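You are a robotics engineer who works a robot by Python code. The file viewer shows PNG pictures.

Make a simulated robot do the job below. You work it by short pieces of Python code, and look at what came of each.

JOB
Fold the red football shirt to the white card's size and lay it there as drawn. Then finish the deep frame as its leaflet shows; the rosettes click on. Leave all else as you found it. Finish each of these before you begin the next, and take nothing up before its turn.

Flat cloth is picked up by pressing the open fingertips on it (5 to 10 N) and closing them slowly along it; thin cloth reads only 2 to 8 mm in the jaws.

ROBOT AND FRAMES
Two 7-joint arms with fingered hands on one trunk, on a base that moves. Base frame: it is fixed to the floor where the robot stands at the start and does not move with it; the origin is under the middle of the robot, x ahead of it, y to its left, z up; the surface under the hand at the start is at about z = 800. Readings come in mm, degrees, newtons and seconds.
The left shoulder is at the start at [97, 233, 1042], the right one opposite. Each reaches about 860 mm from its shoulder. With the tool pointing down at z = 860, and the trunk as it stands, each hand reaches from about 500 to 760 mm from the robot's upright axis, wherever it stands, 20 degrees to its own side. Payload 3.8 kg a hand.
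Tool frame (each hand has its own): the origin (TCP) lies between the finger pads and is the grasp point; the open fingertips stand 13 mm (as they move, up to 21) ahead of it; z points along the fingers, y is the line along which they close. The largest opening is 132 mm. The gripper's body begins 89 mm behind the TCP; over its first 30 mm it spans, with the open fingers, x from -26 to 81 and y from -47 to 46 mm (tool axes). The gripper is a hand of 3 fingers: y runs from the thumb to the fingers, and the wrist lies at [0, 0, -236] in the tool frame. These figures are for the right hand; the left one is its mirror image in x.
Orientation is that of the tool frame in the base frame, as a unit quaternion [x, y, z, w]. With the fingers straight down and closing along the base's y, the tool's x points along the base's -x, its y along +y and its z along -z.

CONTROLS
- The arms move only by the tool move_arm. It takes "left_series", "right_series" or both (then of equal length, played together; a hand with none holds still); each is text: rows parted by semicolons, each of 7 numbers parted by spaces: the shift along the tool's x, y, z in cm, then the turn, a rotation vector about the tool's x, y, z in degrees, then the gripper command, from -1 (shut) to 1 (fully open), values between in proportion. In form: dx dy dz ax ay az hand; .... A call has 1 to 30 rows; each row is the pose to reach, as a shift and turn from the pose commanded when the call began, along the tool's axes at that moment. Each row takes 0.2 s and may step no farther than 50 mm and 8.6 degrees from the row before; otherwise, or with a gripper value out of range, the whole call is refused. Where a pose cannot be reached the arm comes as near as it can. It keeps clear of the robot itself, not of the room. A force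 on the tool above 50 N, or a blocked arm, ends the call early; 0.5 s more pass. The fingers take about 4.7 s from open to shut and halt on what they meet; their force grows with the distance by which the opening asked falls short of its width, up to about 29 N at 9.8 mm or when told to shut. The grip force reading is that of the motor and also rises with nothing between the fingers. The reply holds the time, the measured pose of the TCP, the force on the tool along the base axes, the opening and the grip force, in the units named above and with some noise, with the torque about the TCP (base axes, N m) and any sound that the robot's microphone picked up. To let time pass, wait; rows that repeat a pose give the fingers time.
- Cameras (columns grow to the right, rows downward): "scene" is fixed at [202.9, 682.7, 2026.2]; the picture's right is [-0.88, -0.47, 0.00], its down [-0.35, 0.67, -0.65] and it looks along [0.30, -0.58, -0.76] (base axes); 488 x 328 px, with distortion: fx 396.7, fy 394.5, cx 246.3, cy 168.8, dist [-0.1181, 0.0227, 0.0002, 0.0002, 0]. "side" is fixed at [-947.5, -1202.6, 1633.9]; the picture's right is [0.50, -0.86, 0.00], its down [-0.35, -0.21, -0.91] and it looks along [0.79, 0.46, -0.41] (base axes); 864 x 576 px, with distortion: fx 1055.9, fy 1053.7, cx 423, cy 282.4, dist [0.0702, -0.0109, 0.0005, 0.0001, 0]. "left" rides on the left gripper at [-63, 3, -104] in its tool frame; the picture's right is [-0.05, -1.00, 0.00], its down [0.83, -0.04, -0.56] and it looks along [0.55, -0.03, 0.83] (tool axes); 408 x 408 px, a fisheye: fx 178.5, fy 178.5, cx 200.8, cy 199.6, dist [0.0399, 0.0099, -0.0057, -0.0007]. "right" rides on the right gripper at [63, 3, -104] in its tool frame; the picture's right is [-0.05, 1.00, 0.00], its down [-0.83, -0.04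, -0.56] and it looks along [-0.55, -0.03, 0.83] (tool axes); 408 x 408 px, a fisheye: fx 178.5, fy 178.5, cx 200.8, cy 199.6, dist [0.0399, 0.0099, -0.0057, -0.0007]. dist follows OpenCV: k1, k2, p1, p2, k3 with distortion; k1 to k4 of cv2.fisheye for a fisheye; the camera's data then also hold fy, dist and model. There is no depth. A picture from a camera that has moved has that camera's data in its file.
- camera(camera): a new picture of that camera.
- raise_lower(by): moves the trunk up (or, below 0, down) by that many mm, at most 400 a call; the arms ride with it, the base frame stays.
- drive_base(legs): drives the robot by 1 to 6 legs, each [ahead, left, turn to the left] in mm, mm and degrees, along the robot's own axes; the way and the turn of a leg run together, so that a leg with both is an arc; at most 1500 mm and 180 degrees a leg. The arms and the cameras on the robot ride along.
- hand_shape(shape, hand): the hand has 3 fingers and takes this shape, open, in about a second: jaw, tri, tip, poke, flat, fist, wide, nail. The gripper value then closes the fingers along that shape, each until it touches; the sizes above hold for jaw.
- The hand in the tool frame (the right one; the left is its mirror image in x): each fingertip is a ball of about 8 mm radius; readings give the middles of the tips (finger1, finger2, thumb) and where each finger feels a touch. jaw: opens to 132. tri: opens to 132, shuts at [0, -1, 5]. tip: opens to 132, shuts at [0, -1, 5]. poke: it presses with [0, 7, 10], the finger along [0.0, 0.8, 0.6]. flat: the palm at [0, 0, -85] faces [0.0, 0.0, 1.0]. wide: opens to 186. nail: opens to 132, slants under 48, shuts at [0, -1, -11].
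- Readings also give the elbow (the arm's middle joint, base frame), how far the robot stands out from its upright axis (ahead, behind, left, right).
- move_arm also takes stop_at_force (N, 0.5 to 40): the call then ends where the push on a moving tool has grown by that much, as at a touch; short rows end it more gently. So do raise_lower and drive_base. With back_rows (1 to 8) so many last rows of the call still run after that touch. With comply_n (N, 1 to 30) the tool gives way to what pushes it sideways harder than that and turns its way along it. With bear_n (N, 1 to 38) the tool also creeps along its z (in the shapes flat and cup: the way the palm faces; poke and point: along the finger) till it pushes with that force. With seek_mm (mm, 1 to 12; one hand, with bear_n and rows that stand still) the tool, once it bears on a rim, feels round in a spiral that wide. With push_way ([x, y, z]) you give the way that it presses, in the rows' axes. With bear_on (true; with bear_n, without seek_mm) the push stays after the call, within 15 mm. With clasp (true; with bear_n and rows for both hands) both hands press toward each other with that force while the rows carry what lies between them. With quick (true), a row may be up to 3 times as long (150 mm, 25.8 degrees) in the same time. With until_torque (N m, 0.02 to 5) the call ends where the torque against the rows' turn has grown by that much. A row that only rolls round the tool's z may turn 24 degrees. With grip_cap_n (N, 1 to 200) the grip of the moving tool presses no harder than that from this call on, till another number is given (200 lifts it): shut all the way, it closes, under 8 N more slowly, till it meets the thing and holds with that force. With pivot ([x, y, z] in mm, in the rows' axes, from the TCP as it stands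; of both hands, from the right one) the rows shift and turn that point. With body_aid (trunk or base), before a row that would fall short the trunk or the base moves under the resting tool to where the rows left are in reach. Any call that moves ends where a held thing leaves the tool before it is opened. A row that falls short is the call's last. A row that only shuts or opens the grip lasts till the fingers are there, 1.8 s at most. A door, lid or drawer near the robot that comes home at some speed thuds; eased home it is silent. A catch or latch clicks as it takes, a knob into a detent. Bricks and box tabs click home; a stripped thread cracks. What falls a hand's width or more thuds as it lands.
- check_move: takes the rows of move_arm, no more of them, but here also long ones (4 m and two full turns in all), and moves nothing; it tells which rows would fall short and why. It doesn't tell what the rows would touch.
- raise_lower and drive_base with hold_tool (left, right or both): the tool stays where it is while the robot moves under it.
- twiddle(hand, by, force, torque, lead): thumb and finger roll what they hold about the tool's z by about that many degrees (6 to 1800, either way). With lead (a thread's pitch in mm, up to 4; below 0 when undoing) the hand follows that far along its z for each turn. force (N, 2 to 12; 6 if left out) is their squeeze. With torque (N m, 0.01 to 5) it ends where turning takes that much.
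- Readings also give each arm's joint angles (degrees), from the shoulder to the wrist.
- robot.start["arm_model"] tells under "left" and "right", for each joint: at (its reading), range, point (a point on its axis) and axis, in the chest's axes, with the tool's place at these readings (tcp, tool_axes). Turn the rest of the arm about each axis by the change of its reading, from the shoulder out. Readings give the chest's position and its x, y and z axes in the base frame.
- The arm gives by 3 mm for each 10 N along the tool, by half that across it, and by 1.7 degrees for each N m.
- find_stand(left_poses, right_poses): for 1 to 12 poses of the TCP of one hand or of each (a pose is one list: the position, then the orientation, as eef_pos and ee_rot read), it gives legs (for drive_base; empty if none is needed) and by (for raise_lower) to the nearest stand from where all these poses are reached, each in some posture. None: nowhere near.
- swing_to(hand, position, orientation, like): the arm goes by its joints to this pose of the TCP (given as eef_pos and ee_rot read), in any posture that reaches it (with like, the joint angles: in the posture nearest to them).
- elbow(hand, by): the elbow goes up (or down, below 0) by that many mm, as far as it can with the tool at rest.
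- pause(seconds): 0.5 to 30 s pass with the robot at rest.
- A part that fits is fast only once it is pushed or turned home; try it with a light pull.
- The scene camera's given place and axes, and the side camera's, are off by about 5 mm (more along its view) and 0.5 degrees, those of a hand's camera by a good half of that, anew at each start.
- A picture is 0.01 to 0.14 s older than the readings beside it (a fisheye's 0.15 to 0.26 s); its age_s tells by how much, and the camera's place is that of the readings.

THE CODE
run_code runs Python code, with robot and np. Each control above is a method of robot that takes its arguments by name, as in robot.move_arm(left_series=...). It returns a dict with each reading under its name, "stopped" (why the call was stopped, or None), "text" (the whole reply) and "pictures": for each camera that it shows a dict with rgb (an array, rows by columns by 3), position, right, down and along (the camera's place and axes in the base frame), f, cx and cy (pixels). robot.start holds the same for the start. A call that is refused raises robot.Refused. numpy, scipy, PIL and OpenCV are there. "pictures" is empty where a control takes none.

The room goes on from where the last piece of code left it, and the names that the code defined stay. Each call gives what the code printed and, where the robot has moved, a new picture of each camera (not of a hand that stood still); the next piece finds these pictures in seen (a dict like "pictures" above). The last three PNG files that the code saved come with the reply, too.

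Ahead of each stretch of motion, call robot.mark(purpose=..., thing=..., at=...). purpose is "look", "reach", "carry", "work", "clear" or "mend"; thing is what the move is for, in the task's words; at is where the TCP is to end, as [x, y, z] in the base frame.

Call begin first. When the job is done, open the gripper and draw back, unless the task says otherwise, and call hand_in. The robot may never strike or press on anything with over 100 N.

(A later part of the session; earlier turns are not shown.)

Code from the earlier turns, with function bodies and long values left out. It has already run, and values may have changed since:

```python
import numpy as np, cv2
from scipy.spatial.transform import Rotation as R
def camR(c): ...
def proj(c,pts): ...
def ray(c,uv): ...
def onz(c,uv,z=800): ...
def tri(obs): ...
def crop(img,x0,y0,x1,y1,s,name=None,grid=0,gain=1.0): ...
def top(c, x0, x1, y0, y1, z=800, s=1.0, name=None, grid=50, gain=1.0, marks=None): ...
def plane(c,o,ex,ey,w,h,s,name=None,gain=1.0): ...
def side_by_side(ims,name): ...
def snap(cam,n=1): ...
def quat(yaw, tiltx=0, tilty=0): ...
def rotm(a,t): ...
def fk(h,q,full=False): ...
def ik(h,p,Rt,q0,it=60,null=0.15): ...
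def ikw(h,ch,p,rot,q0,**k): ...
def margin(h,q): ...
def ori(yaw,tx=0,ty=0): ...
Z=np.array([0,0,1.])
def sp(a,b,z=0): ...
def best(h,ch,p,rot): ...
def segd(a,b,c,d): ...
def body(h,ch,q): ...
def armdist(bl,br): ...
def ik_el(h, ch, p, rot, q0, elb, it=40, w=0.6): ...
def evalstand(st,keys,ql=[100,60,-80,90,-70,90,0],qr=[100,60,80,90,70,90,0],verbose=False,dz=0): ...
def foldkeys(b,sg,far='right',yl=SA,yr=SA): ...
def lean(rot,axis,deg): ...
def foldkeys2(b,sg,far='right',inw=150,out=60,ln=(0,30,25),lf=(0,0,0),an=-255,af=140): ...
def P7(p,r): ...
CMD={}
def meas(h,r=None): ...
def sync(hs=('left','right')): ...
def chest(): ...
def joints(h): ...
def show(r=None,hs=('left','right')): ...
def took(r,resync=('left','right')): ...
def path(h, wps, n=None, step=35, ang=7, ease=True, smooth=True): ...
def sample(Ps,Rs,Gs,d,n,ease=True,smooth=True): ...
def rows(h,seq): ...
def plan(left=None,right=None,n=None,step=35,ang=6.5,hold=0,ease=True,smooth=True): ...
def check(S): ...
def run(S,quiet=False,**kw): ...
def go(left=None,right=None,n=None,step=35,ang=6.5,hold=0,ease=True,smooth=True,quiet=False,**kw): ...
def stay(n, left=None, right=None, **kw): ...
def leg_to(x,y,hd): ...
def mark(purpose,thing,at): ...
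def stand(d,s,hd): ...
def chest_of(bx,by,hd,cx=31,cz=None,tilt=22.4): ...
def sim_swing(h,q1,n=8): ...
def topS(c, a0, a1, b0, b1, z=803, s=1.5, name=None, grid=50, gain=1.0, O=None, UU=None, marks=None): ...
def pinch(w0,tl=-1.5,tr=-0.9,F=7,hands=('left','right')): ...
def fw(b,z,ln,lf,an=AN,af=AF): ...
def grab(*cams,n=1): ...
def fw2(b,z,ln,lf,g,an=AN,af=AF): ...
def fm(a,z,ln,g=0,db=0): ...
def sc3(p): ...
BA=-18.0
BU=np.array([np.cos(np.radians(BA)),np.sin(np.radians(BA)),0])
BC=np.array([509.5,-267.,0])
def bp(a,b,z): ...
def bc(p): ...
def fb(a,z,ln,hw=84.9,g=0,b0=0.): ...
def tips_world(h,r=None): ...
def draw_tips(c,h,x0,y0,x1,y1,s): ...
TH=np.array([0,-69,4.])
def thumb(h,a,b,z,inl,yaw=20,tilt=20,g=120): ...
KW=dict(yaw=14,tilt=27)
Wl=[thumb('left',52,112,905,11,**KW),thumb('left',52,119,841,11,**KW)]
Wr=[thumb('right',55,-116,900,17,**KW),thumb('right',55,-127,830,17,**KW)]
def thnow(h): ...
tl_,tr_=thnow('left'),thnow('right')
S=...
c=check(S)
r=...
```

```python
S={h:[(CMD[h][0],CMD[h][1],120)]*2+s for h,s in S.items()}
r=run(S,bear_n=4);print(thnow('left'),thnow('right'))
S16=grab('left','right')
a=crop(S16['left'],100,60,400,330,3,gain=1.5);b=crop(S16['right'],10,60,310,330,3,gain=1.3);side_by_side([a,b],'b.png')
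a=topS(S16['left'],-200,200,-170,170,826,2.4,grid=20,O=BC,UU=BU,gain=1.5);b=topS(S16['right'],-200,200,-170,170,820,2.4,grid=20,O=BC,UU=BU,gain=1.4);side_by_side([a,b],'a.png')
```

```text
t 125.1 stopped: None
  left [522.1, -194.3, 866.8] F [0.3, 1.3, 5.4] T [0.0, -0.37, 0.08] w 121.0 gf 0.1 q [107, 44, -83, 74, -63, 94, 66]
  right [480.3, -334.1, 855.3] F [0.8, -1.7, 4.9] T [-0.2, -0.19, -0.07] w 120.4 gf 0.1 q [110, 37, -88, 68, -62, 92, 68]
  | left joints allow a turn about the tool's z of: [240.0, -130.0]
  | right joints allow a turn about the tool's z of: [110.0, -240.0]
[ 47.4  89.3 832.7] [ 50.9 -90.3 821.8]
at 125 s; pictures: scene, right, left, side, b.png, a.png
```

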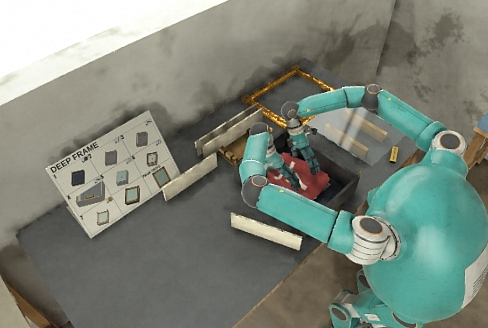

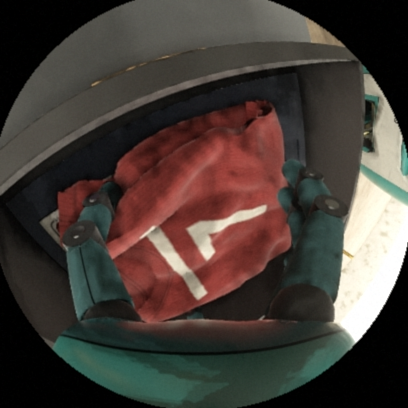

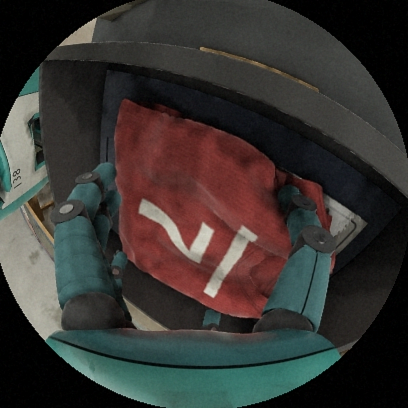

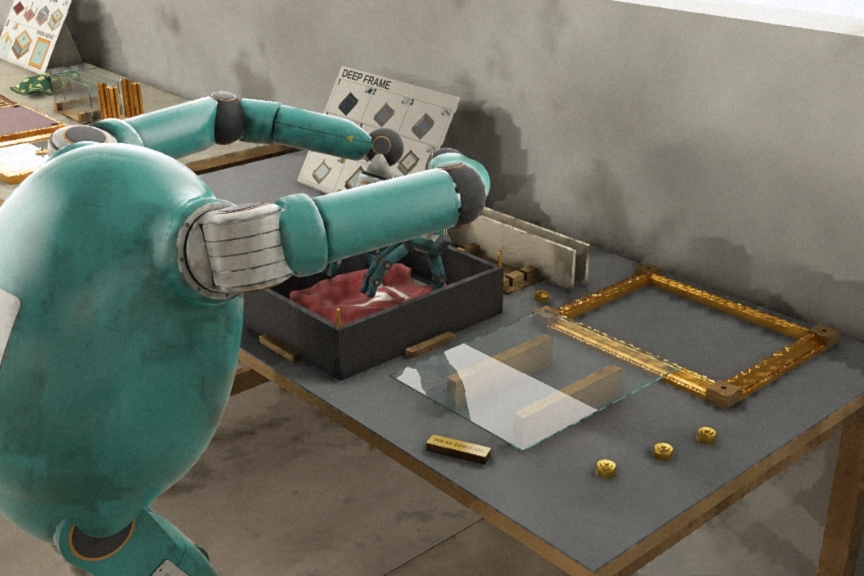

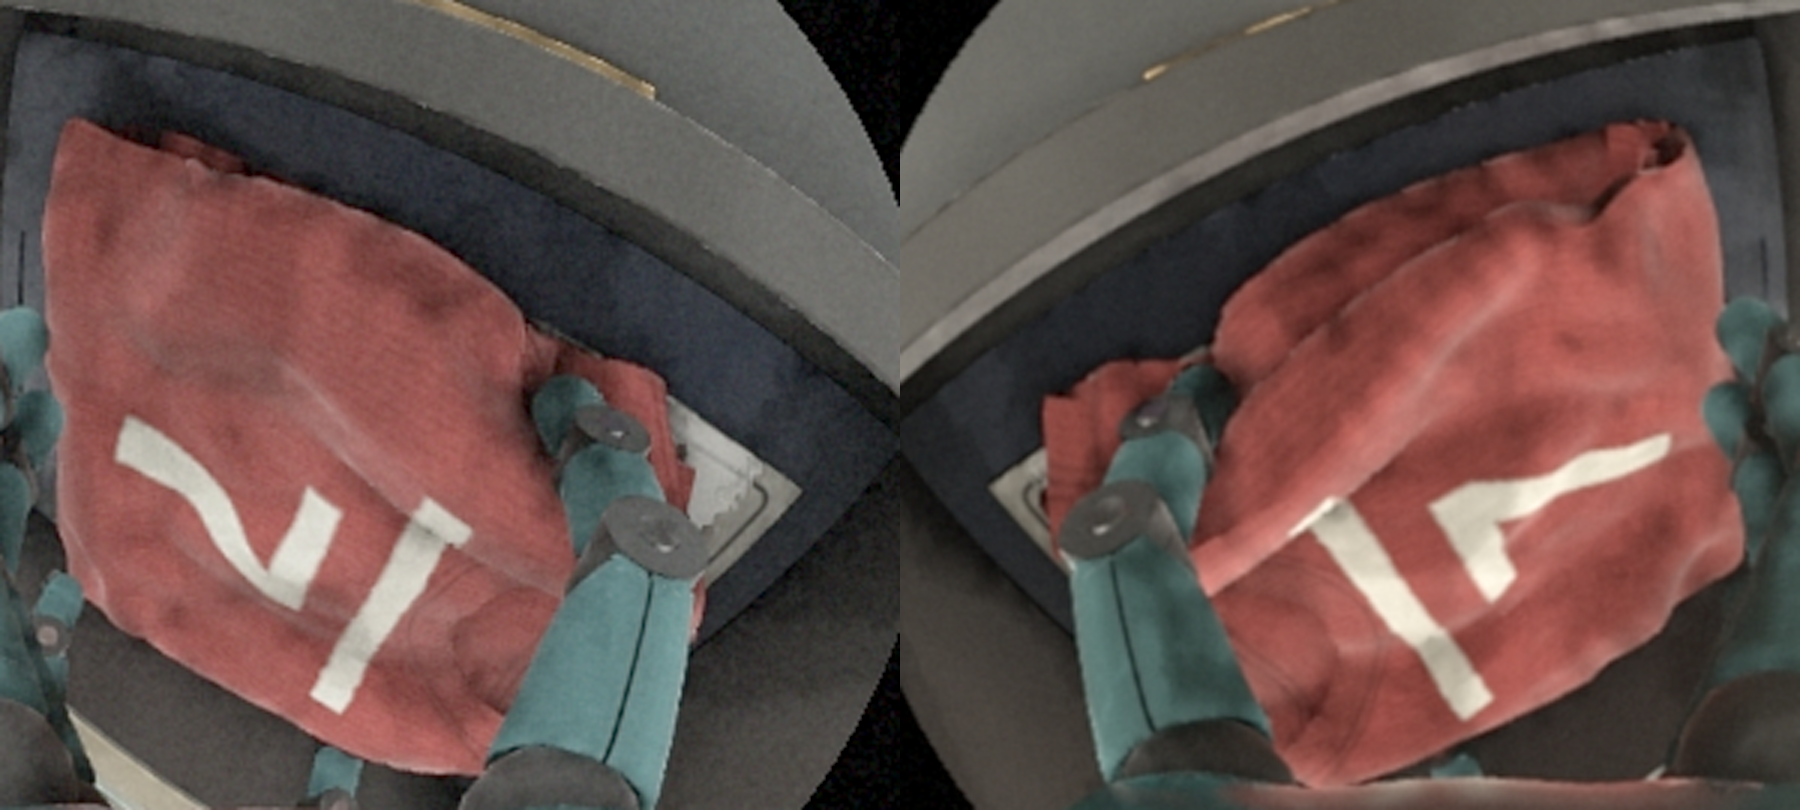

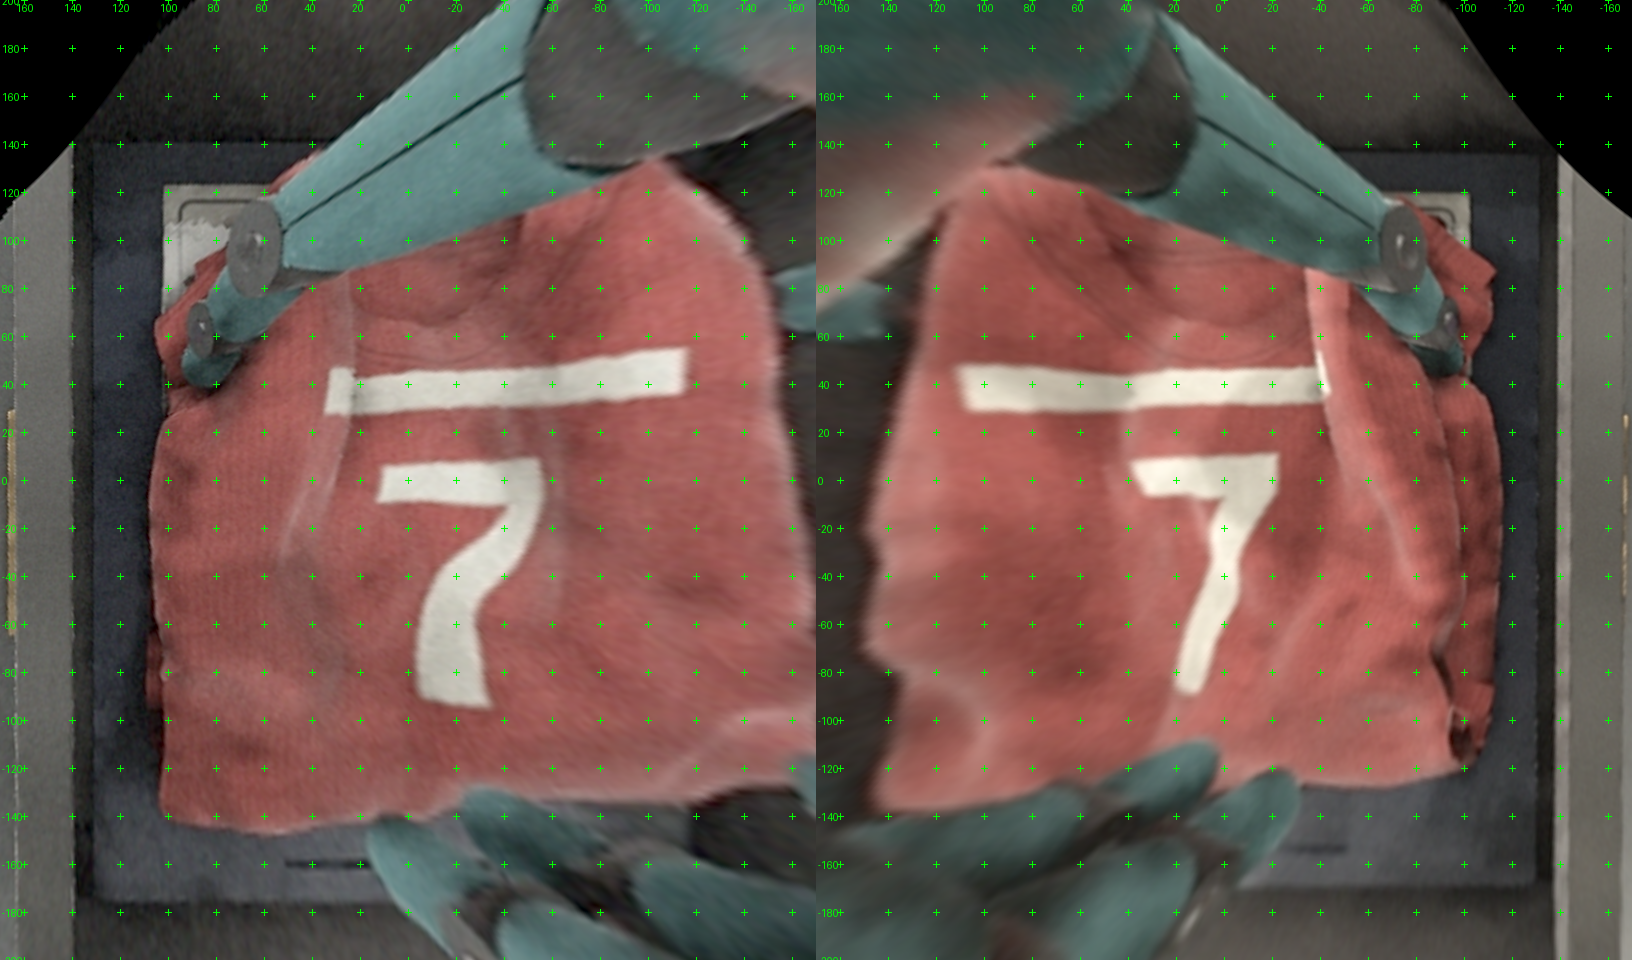

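```python
tl_,tr_=thnow('left'),thnow('right')
r=run(plan(left=[thumb('left',tl_[0],tl_[1]-2,tl_[2]-1,3,**KW)],right=[thumb('right',tr_[0],tr_[1]+6,tr_[2]-1,4,**KW)],n=2,ease=False),quiet=True)
mark('clear','red football shirt',bp(0,110,990))
l,r_=fb(10,990,0,112,g=120)
r=go(left=[thumb('left',tl_[0]+4,tl_[1]+2,tl_[2]+55,3,**KW),l],right=[thumb('right',tr_[0]+4,tr_[1]+2,tr_[2]+55,4,**KW),r_],n=11)
S17=grab(n=3)
a=topS(S17['left'],-200,200,-170,170,826,2.4,grid=20,O=BC,UU=BU,gain=1.5);b=topS(S17['right'],-200,200,-170,170,820,2.4,grid=20,O=BC,UU=BU,gain=1.4);side_by_side([a,b],'a.png')
a=crop(S17['left'],70,90,330,300,3.4,gain=1.5);b=crop(S17['right'],80,90,340,300,3.4,gain=1.3);side_by_side([a,b],'b.png')
a=crop(S17['scene'],230,120,370,240,6,gain=1.3);b=crop(S17['side'],260,230,480,350,4.5,gain=1.3);side_by_side([a,b],'c.png')
```

```text
t 131.0 stopped: None
  left [553.1, -162.7, 992.5] F [-0.1, 0.0, 0.4] T [0.0, -0.02, -0.01] w 120.8 gf 0.0 q [118, 60, -77, 97, -75, 92, 64]
  right [483.8, -375.8, 984.3] F [-0.1, -0.4, -0.1] T [0.07, -0.03, 0.0] w 119.6 gf 0.0 q [122, 55, -82, 95, -74, 89, 67]
  | left joints allow a turn about the tool's z of: [230.0, -110.0]
  | right joints allow a turn about the tool's z of: [110.0, -240.0]
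at 131 s; pictures: scene, right, left, side, a.png, b.png, c.png
```

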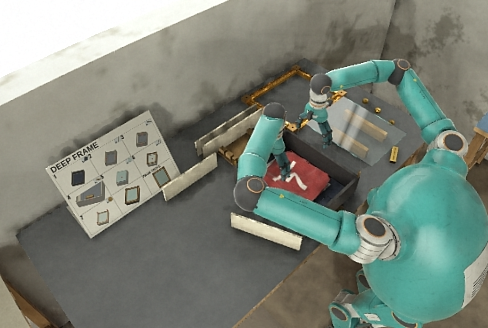

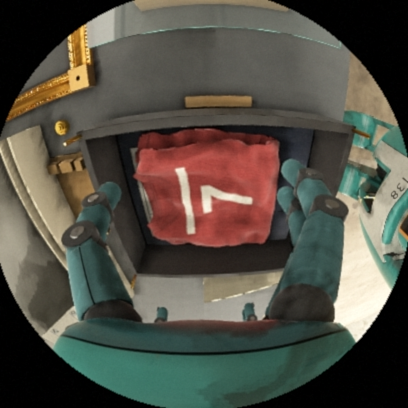

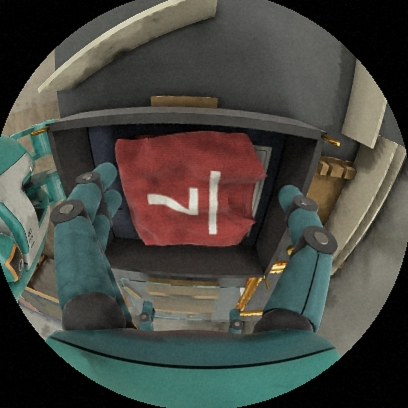

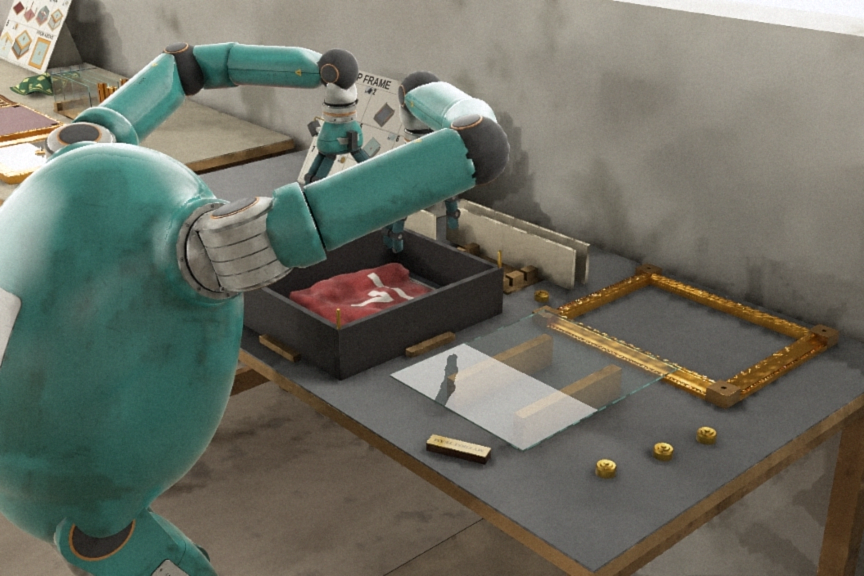

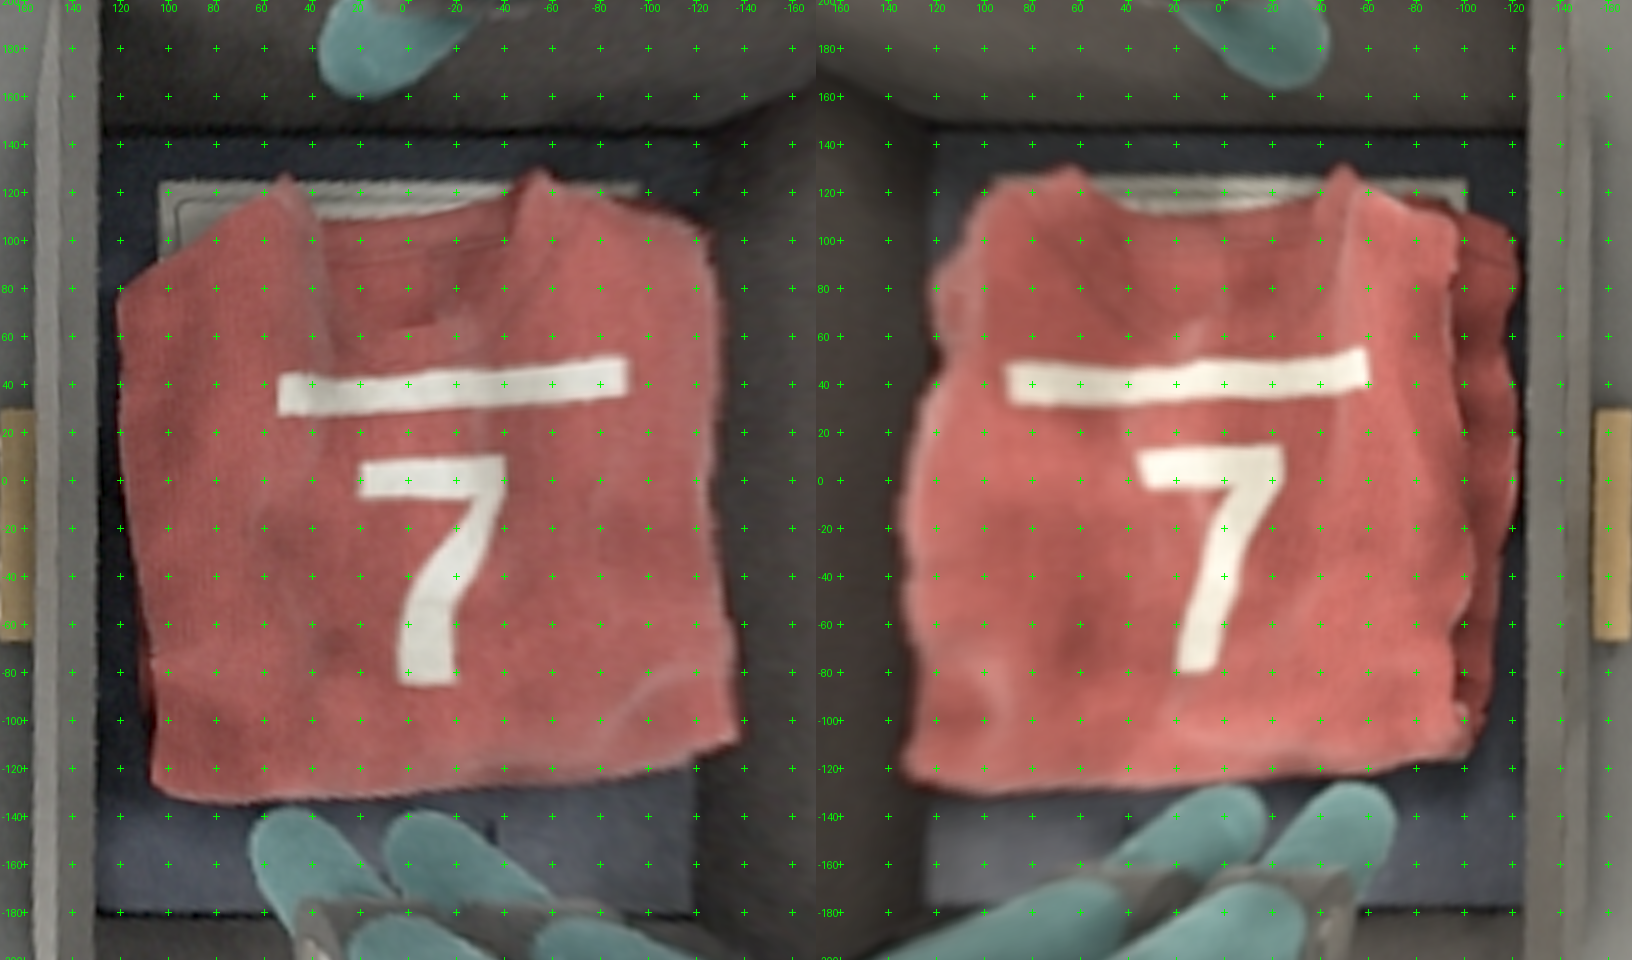

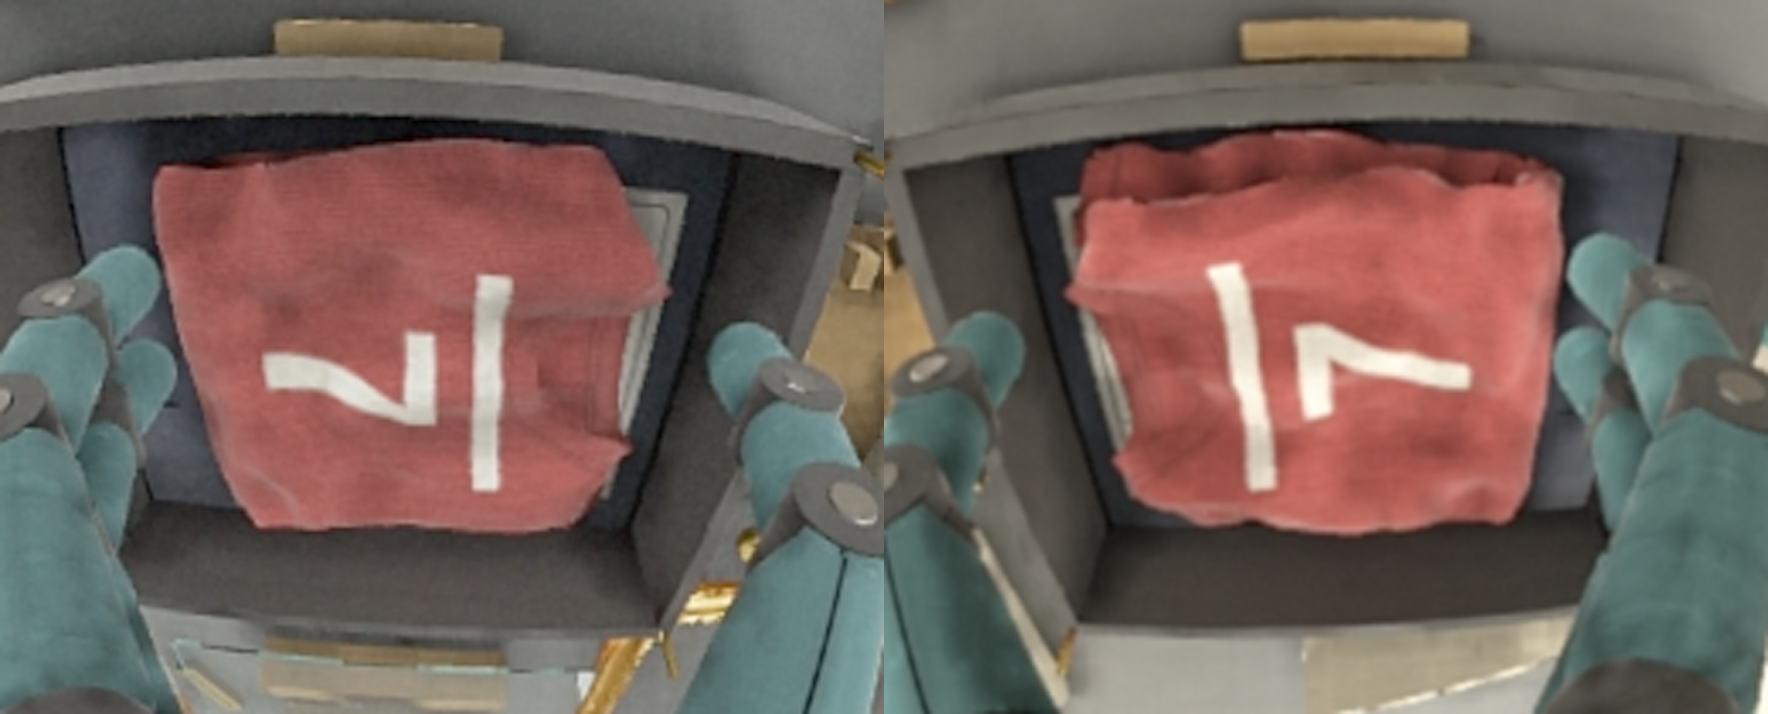

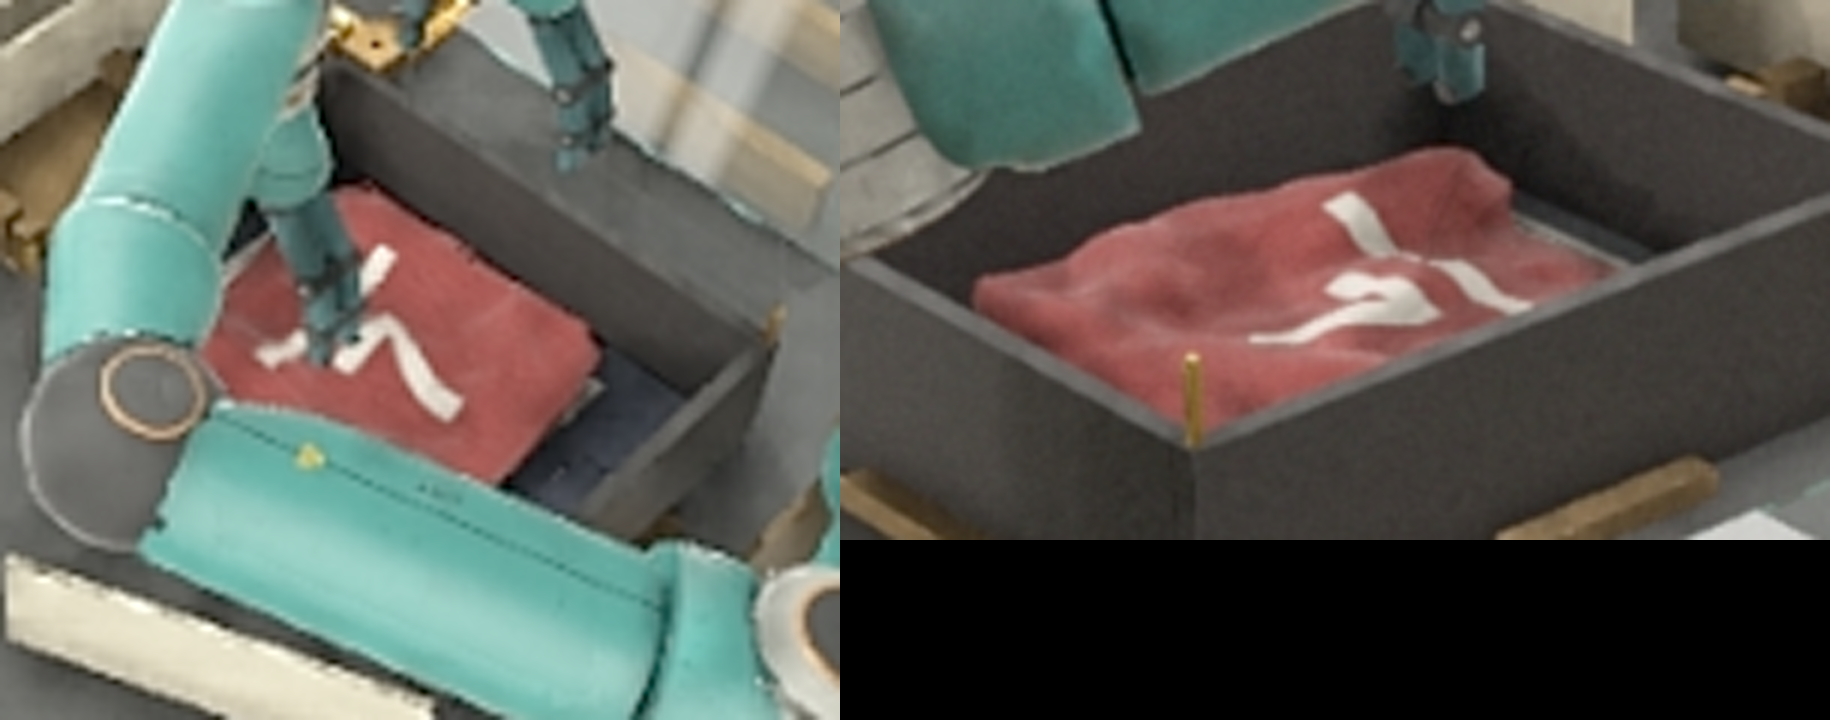

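```python
def outline(c,z,side):
    im=np.array(topS(c,-160,160,-150,150,z,2,grid=0,O=BC,UU=BU)).astype(float)
    m=(im[...,0]>1.35*im[...,1])&(im[...,0]>1.3*im[...,2])&(im[...,0]>35)
    out=[]
    for a in (100,80,60,40,20,0,-20,-40,-60,-80,-100):
        row=m[int((160-a)*2)-2:int((160-a)*2)+3].mean(0)>0.5;idx=np.where(row)[0]
        out.append(None if len(idx)==0 else int(round(150-(idx.min() if side=='L' else idx.max()+1)/2)))
    return out
print(outline(S17['left'],828,'L'),outline(S17['right'],817,'R'))
r=took(robot.pause(seconds=3),())
S18=grab('left','right',n=3)
print(outline(S18['left'],828,'L'),outline(S18['right'],817,'R'))
# height map of the packet by plane sweep between the two hand cameras
for nm,ul,ur in [('bar left end',(70+494/3.4,90+277/3.4),(80+(1263-884)/3.4,90+489/3.4)),('bar right end',(70+485/3.4,90+490/3.4),(80+(1224-884)/3.4,90+266/3.4)),
                 ('7 foot',(70+266/3.4,90+371/3.4),(80+(1469-884)/3.4,90+377/3.4)),('collar L',(70+668/3.4,90+293/3.4),(80+(1115-884)/3.4,90+459/3.4)),('collar R',(70+630/3.4,90+451/3.4),(80+(1066-884)/3.4,90+293/3.4))]:
    p,e=tri([(S17['left'],ul),(S17['right'],ur)]);print(nm,bc(p),e)
```

```text
[90, 119, 122, 120, 121, 120, 117, 114, 110, 112, 106] [-122, -122, -116, -121, -122, -122, -119, -115, -113, -112, -110]
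[87, 117, 121, 120, 120, 118, 116, 113, 110, 106, 104] [-121, -122, -116, -120, -122, -122, -119, -115, -98, -112, -108]
bar left end [ 34.4  62.7 848.3] [1.1 1.1]
bar right end [ 41.4 -70.3 847.9] [0.3 0.3]
7 foot [-7.680e+01  4.000e-01  8.387e+02] [2.3 2.3]
collar L [123.3  52.8 831.8] [0.7 0.7]
collar R [127.1 -53.6 829. ] [1.4 1.4]
at 134 s; pictures: scene, side
```

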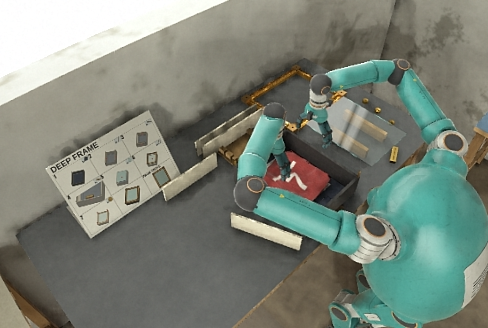

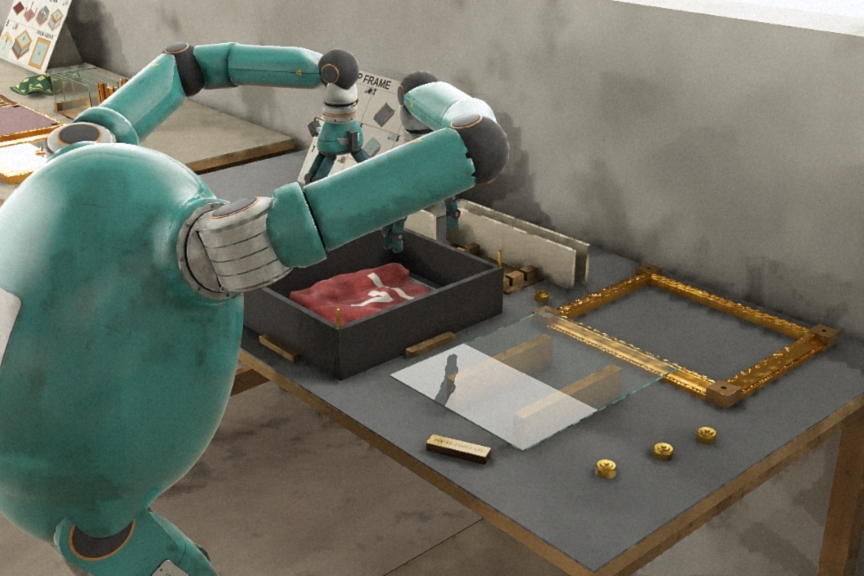

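```python
KW=dict(yaw=9,tilt=28)
Wl=[thumb('left',38,110,895,4,**KW),thumb('left',36,112,836,4,**KW)]
Wr=[thumb('right',40,-112,890,6,**KW),thumb('right',38,-114,825,6,**KW)]
mark('mend','red football shirt',Wl[-1][0])
r=go(left=Wl,right=Wr,n=11,quiet=True)
r=stay(6,left=120,right=120,bear_n=4)
tl_,tr_=thnow('left'),thnow('right');print(tl_,tr_)
S=plan(left=[thumb('left',tl_[0],70,tl_[2],-3,**KW)],right=[thumb('right',tr_[0],-68,tr_[2],-3,**KW)],n=11)
c=check(S)
if 'every row' in c['text']:
    r=run(S,bear_n=4);print(thnow('left'),thnow('right'))
    S16=grab()
    a=crop(S16['left'],100,60,400,330,3,gain=1.5);b=crop(S16['right'],10,60,310,330,3,gain=1.3);side_by_side([a,b],'b.png')
    a=topS(S16['left'],-200,200,-170,170,826,2.4,grid=20,O=BC,UU=BU,gain=1.5);b=topS(S16['right'],-200,200,-170,170,820,2.4,grid=20,O=BC,UU=BU,gain=1.4);side_by_side([a,b],'a.png')
    crop(S16['side'],260,220,480,350,6,'c.png',gain=1.3)
```

```text
t 138.2 stopped: None
  left [516.9, -163.7, 865.8] F [0.3, 0.3, 5.2] T [-0.07, -0.38, 0.01] w 120.6 gf 0.1 q [106, 47, -84, 78, -64, 96, 62]
  right [456.4, -355.9, 854.7] F [1.0, -1.0, 4.9] T [-0.09, -0.25, -0.03] w 120.0 gf 0.1 q [109, 41, -88, 73, -62, 94, 64]
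  | left_mean force: [0.08, 0.24, 2.31]
  | right_mean force: [0.8, -0.57, 2.36]
  | left joints allow a turn about the tool's z of: [240.0, -140.0]
  | right joints allow a turn about the tool's z of: [130.0, -240.0]
[ 33.4 112.3 830.6] [  35.3 -113.9  819.9]
check: every row is in reach
left fingertips at the last pose, as now bent (base frame): [[445.0, -177.0, 892.0], [441.0, -201.0, 894.0], [562.0, -211.0, 829.0]]
right fingertips at the last pose, as now bent (base frame): [[407.0, -302.0, 881.0], [417.0, -280.0, 882.0], [521.0, -343.0, 818.0]]
t 140.8 stopped: None
  left [505.5, -199.8, 868.9] F [-0.1, 1.3, 2.6] T [-0.04, -0.22, 0.07] w 120.8 gf 0.1 q [105, 45, -81, 77, -61, 92, 61]
  right [469.2, -319.6, 858.6] F [-0.3, -2.1, 6.1] T [-0.1, -0.36, -0.14] w 120.8 gf 0.0 q [108, 39, -84, 72, -60, 90, 62]
  | left joints allow a turn about the tool's z of: [240.0, -140.0]
  | right joints allow a turn about the tool's z of: [140.0, -240.0]
[ 33.7  70.  832.5] [ 36.2 -69.8 822.2]
at 141 s; pictures: scene, right, left, side, b.png, a.png, c.png
```

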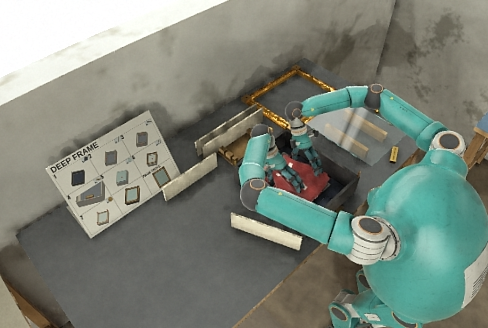

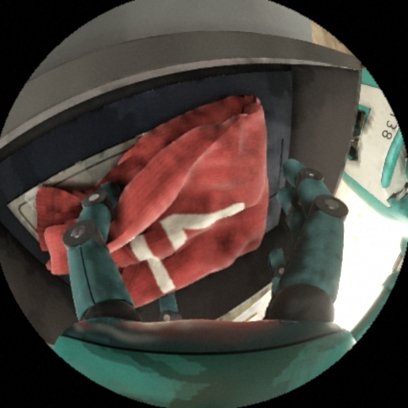

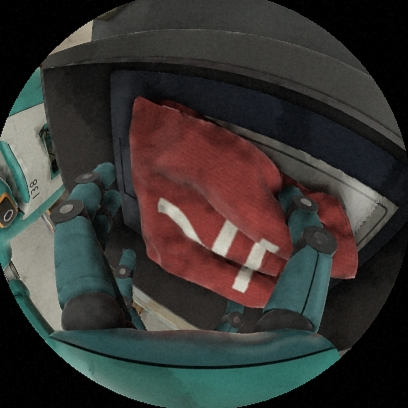

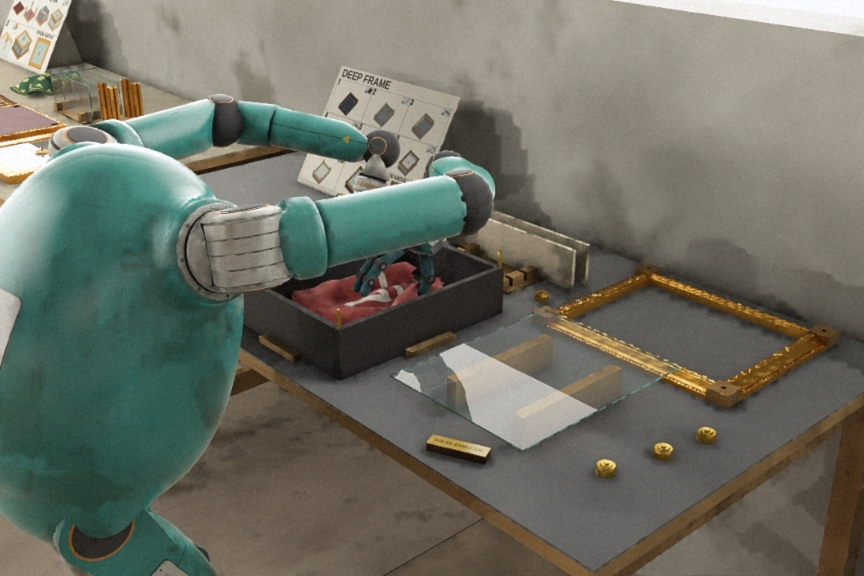

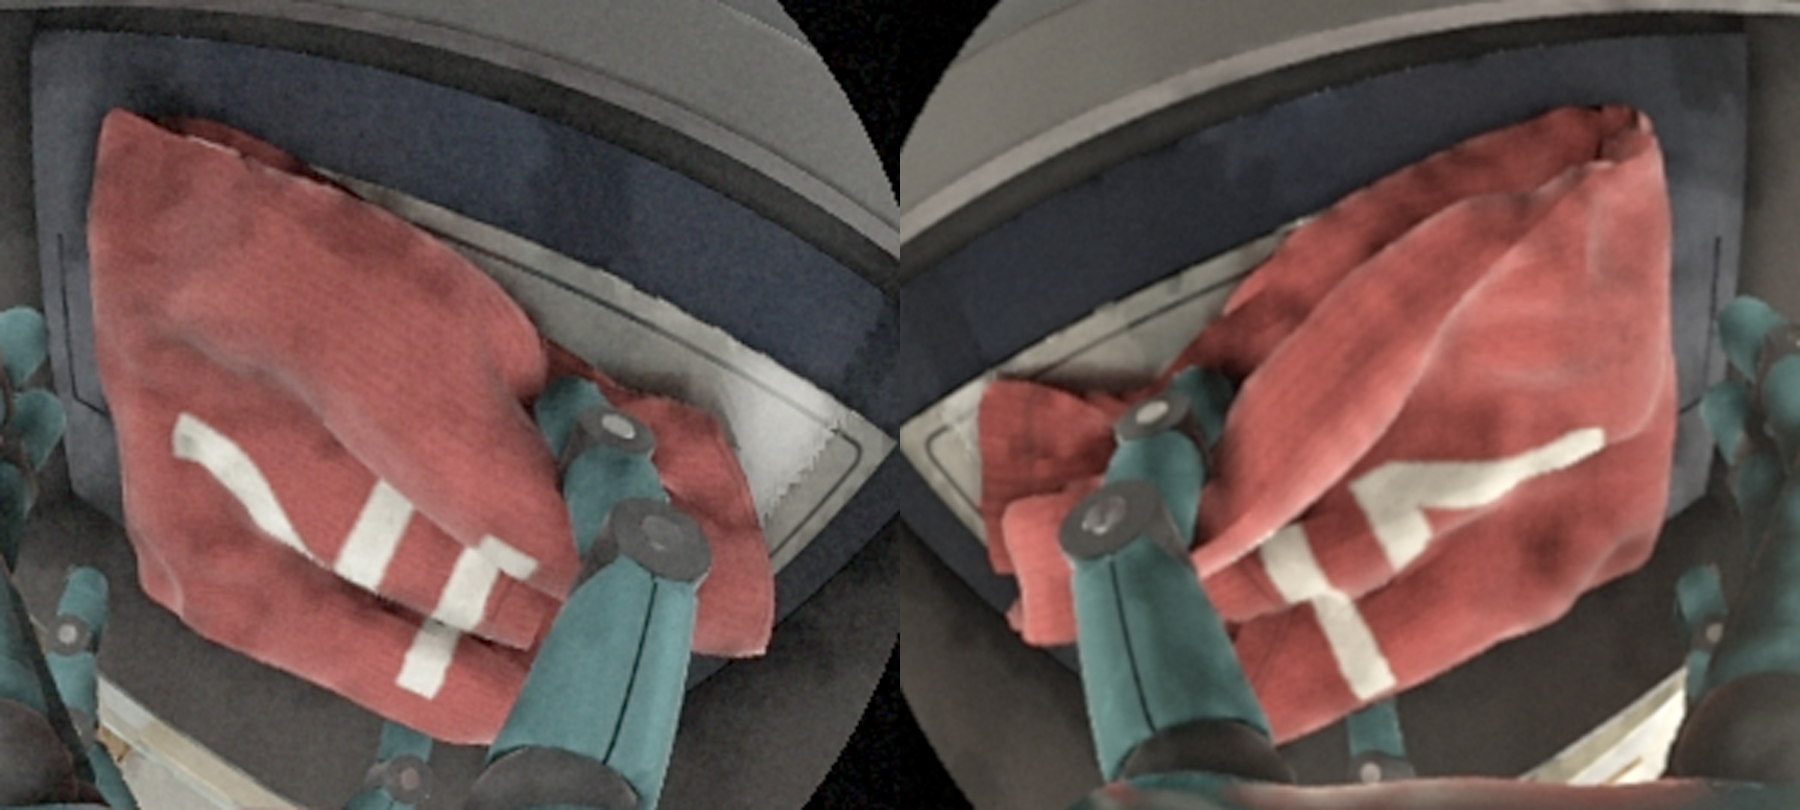

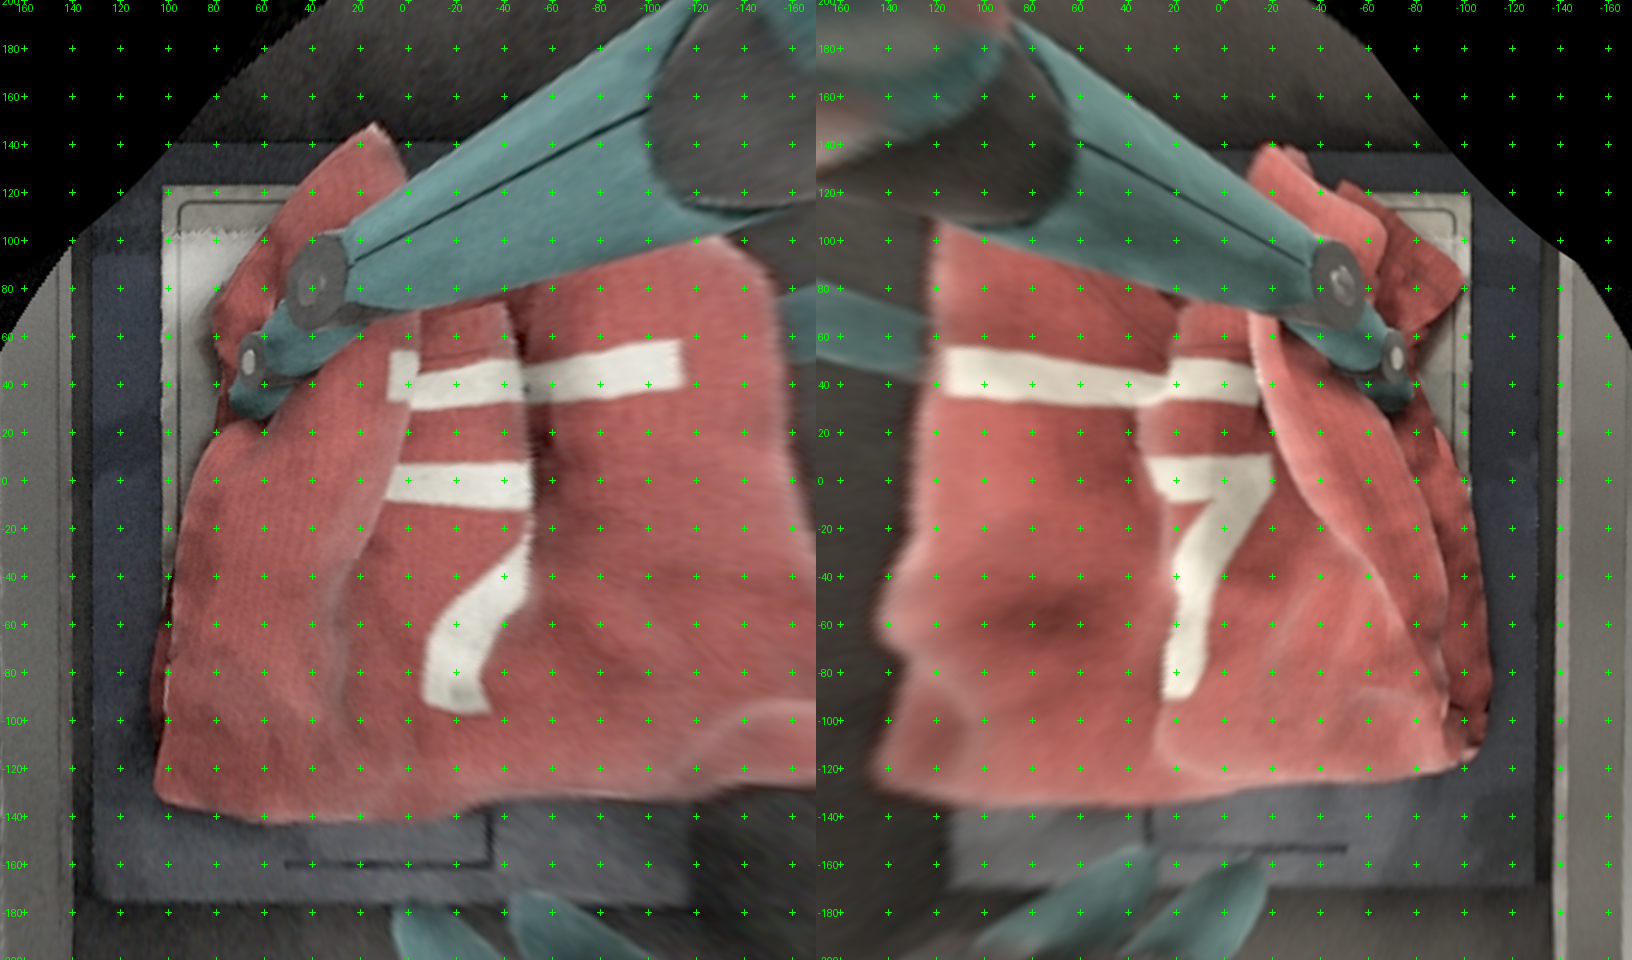

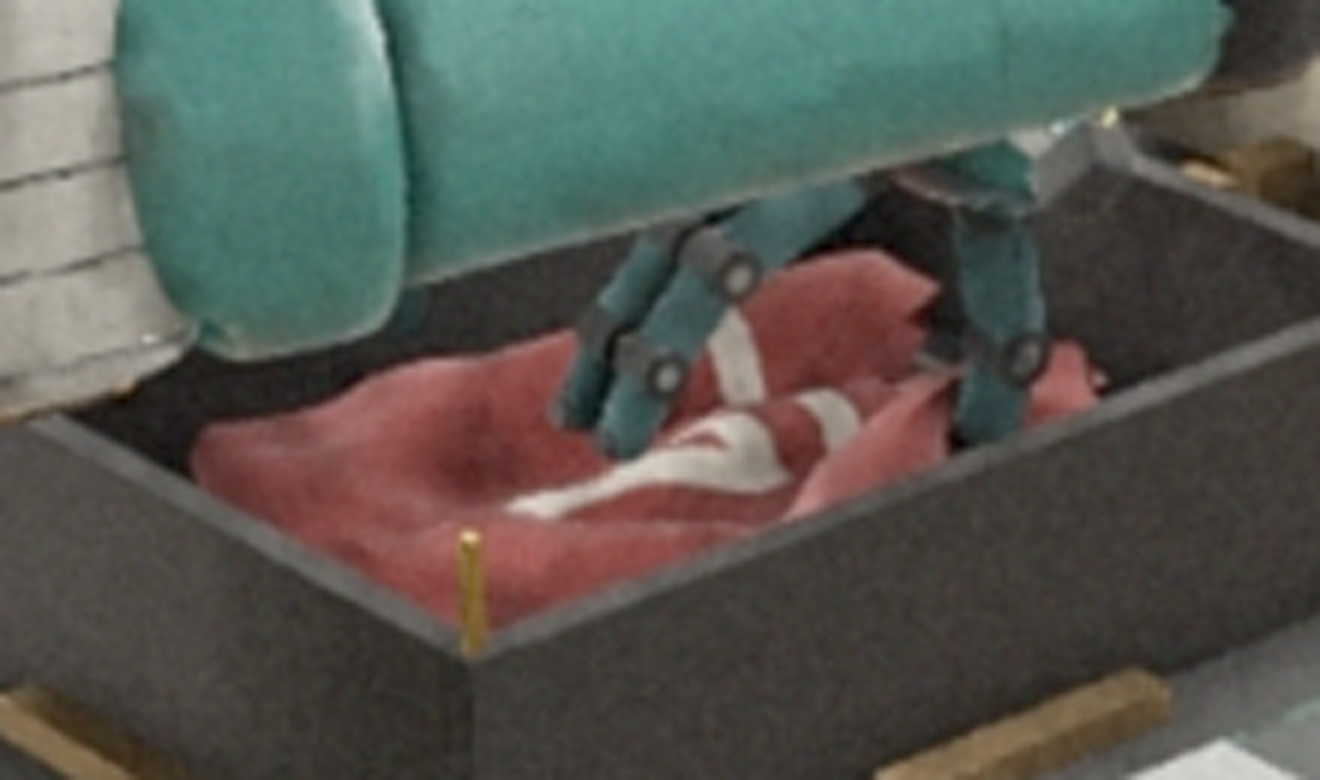

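```python
tl_,tr_=thnow('left'),thnow('right')
r=run(plan(left=[thumb('left',tl_[0],78,tl_[2]-1,-2,**KW),thumb('left',tl_[0],88,tl_[2]+9,0,**KW)],right=[thumb('right',tr_[0],-77,tr_[2]-1,-2,**KW),thumb('right',tr_[0],-87,tr_[2]+9,0,**KW)],n=7,ease=False),quiet=True)
mark('clear','red football shirt',bp(10,112,990))
l,r_=fb(10,990,0,112,g=120)
r=go(left=[thumb('left',tl_[0]+4,102,tl_[2]+55,3,**KW),l],right=[thumb('right',tr_[0]+4,-102,tr_[2]+55,4,**KW),r_],n=11)
S17=grab(n=3)
print(outline(S17['left'],828,'L'),outline(S17['right'],817,'R'))
a=topS(S17['left'],-200,200,-170,170,826,2.4,grid=20,O=BC,UU=BU,gain=1.5);b=topS(S17['right'],-200,200,-170,170,820,2.4,grid=20,O=BC,UU=BU,gain=1.4);side_by_side([a,b],'a.png')
a=crop(S17['left'],70,90,330,300,3.4,gain=1.5);b=crop(S17['right'],80,90,340,300,3.4,gain=1.3);side_by_side([a,b],'b.png')
a=crop(S17['scene'],230,120,370,240,6,gain=1.3);b=crop(S17['side'],260,230,480,350,4.5,gain=1.3);side_by_side([a,b],'c.png')
```

```text
t 145.6 stopped: None
  left [553.2, -163.5, 992.7] F [-0.1, 0.3, 0.1] T [-0.05, -0.01, 0.0] w 120.8 gf 0.1 q [118, 60, -77, 97, -75, 93, 64]
  right [484.2, -374.9, 983.9] F [-0.2, -0.4, 0.0] T [0.08, -0.04, 0.0] w 120.0 gf 0.1 q [122, 54, -82, 95, -74, 89, 67]
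  | left joints allow a turn about the tool's z of: [230.0, -110.0]
  | right joints allow a turn about the tool's z of: [110.0, -240.0]
[72, 93, 99, 95, 98, 102, 104, 105, 104, 105, 104] [-116, -112, -111, -114, -114, -114, -114, -114, -112, -112, -106]
at 146 s; pictures: scene, right, left, side, a.png, b.png, c.png
```

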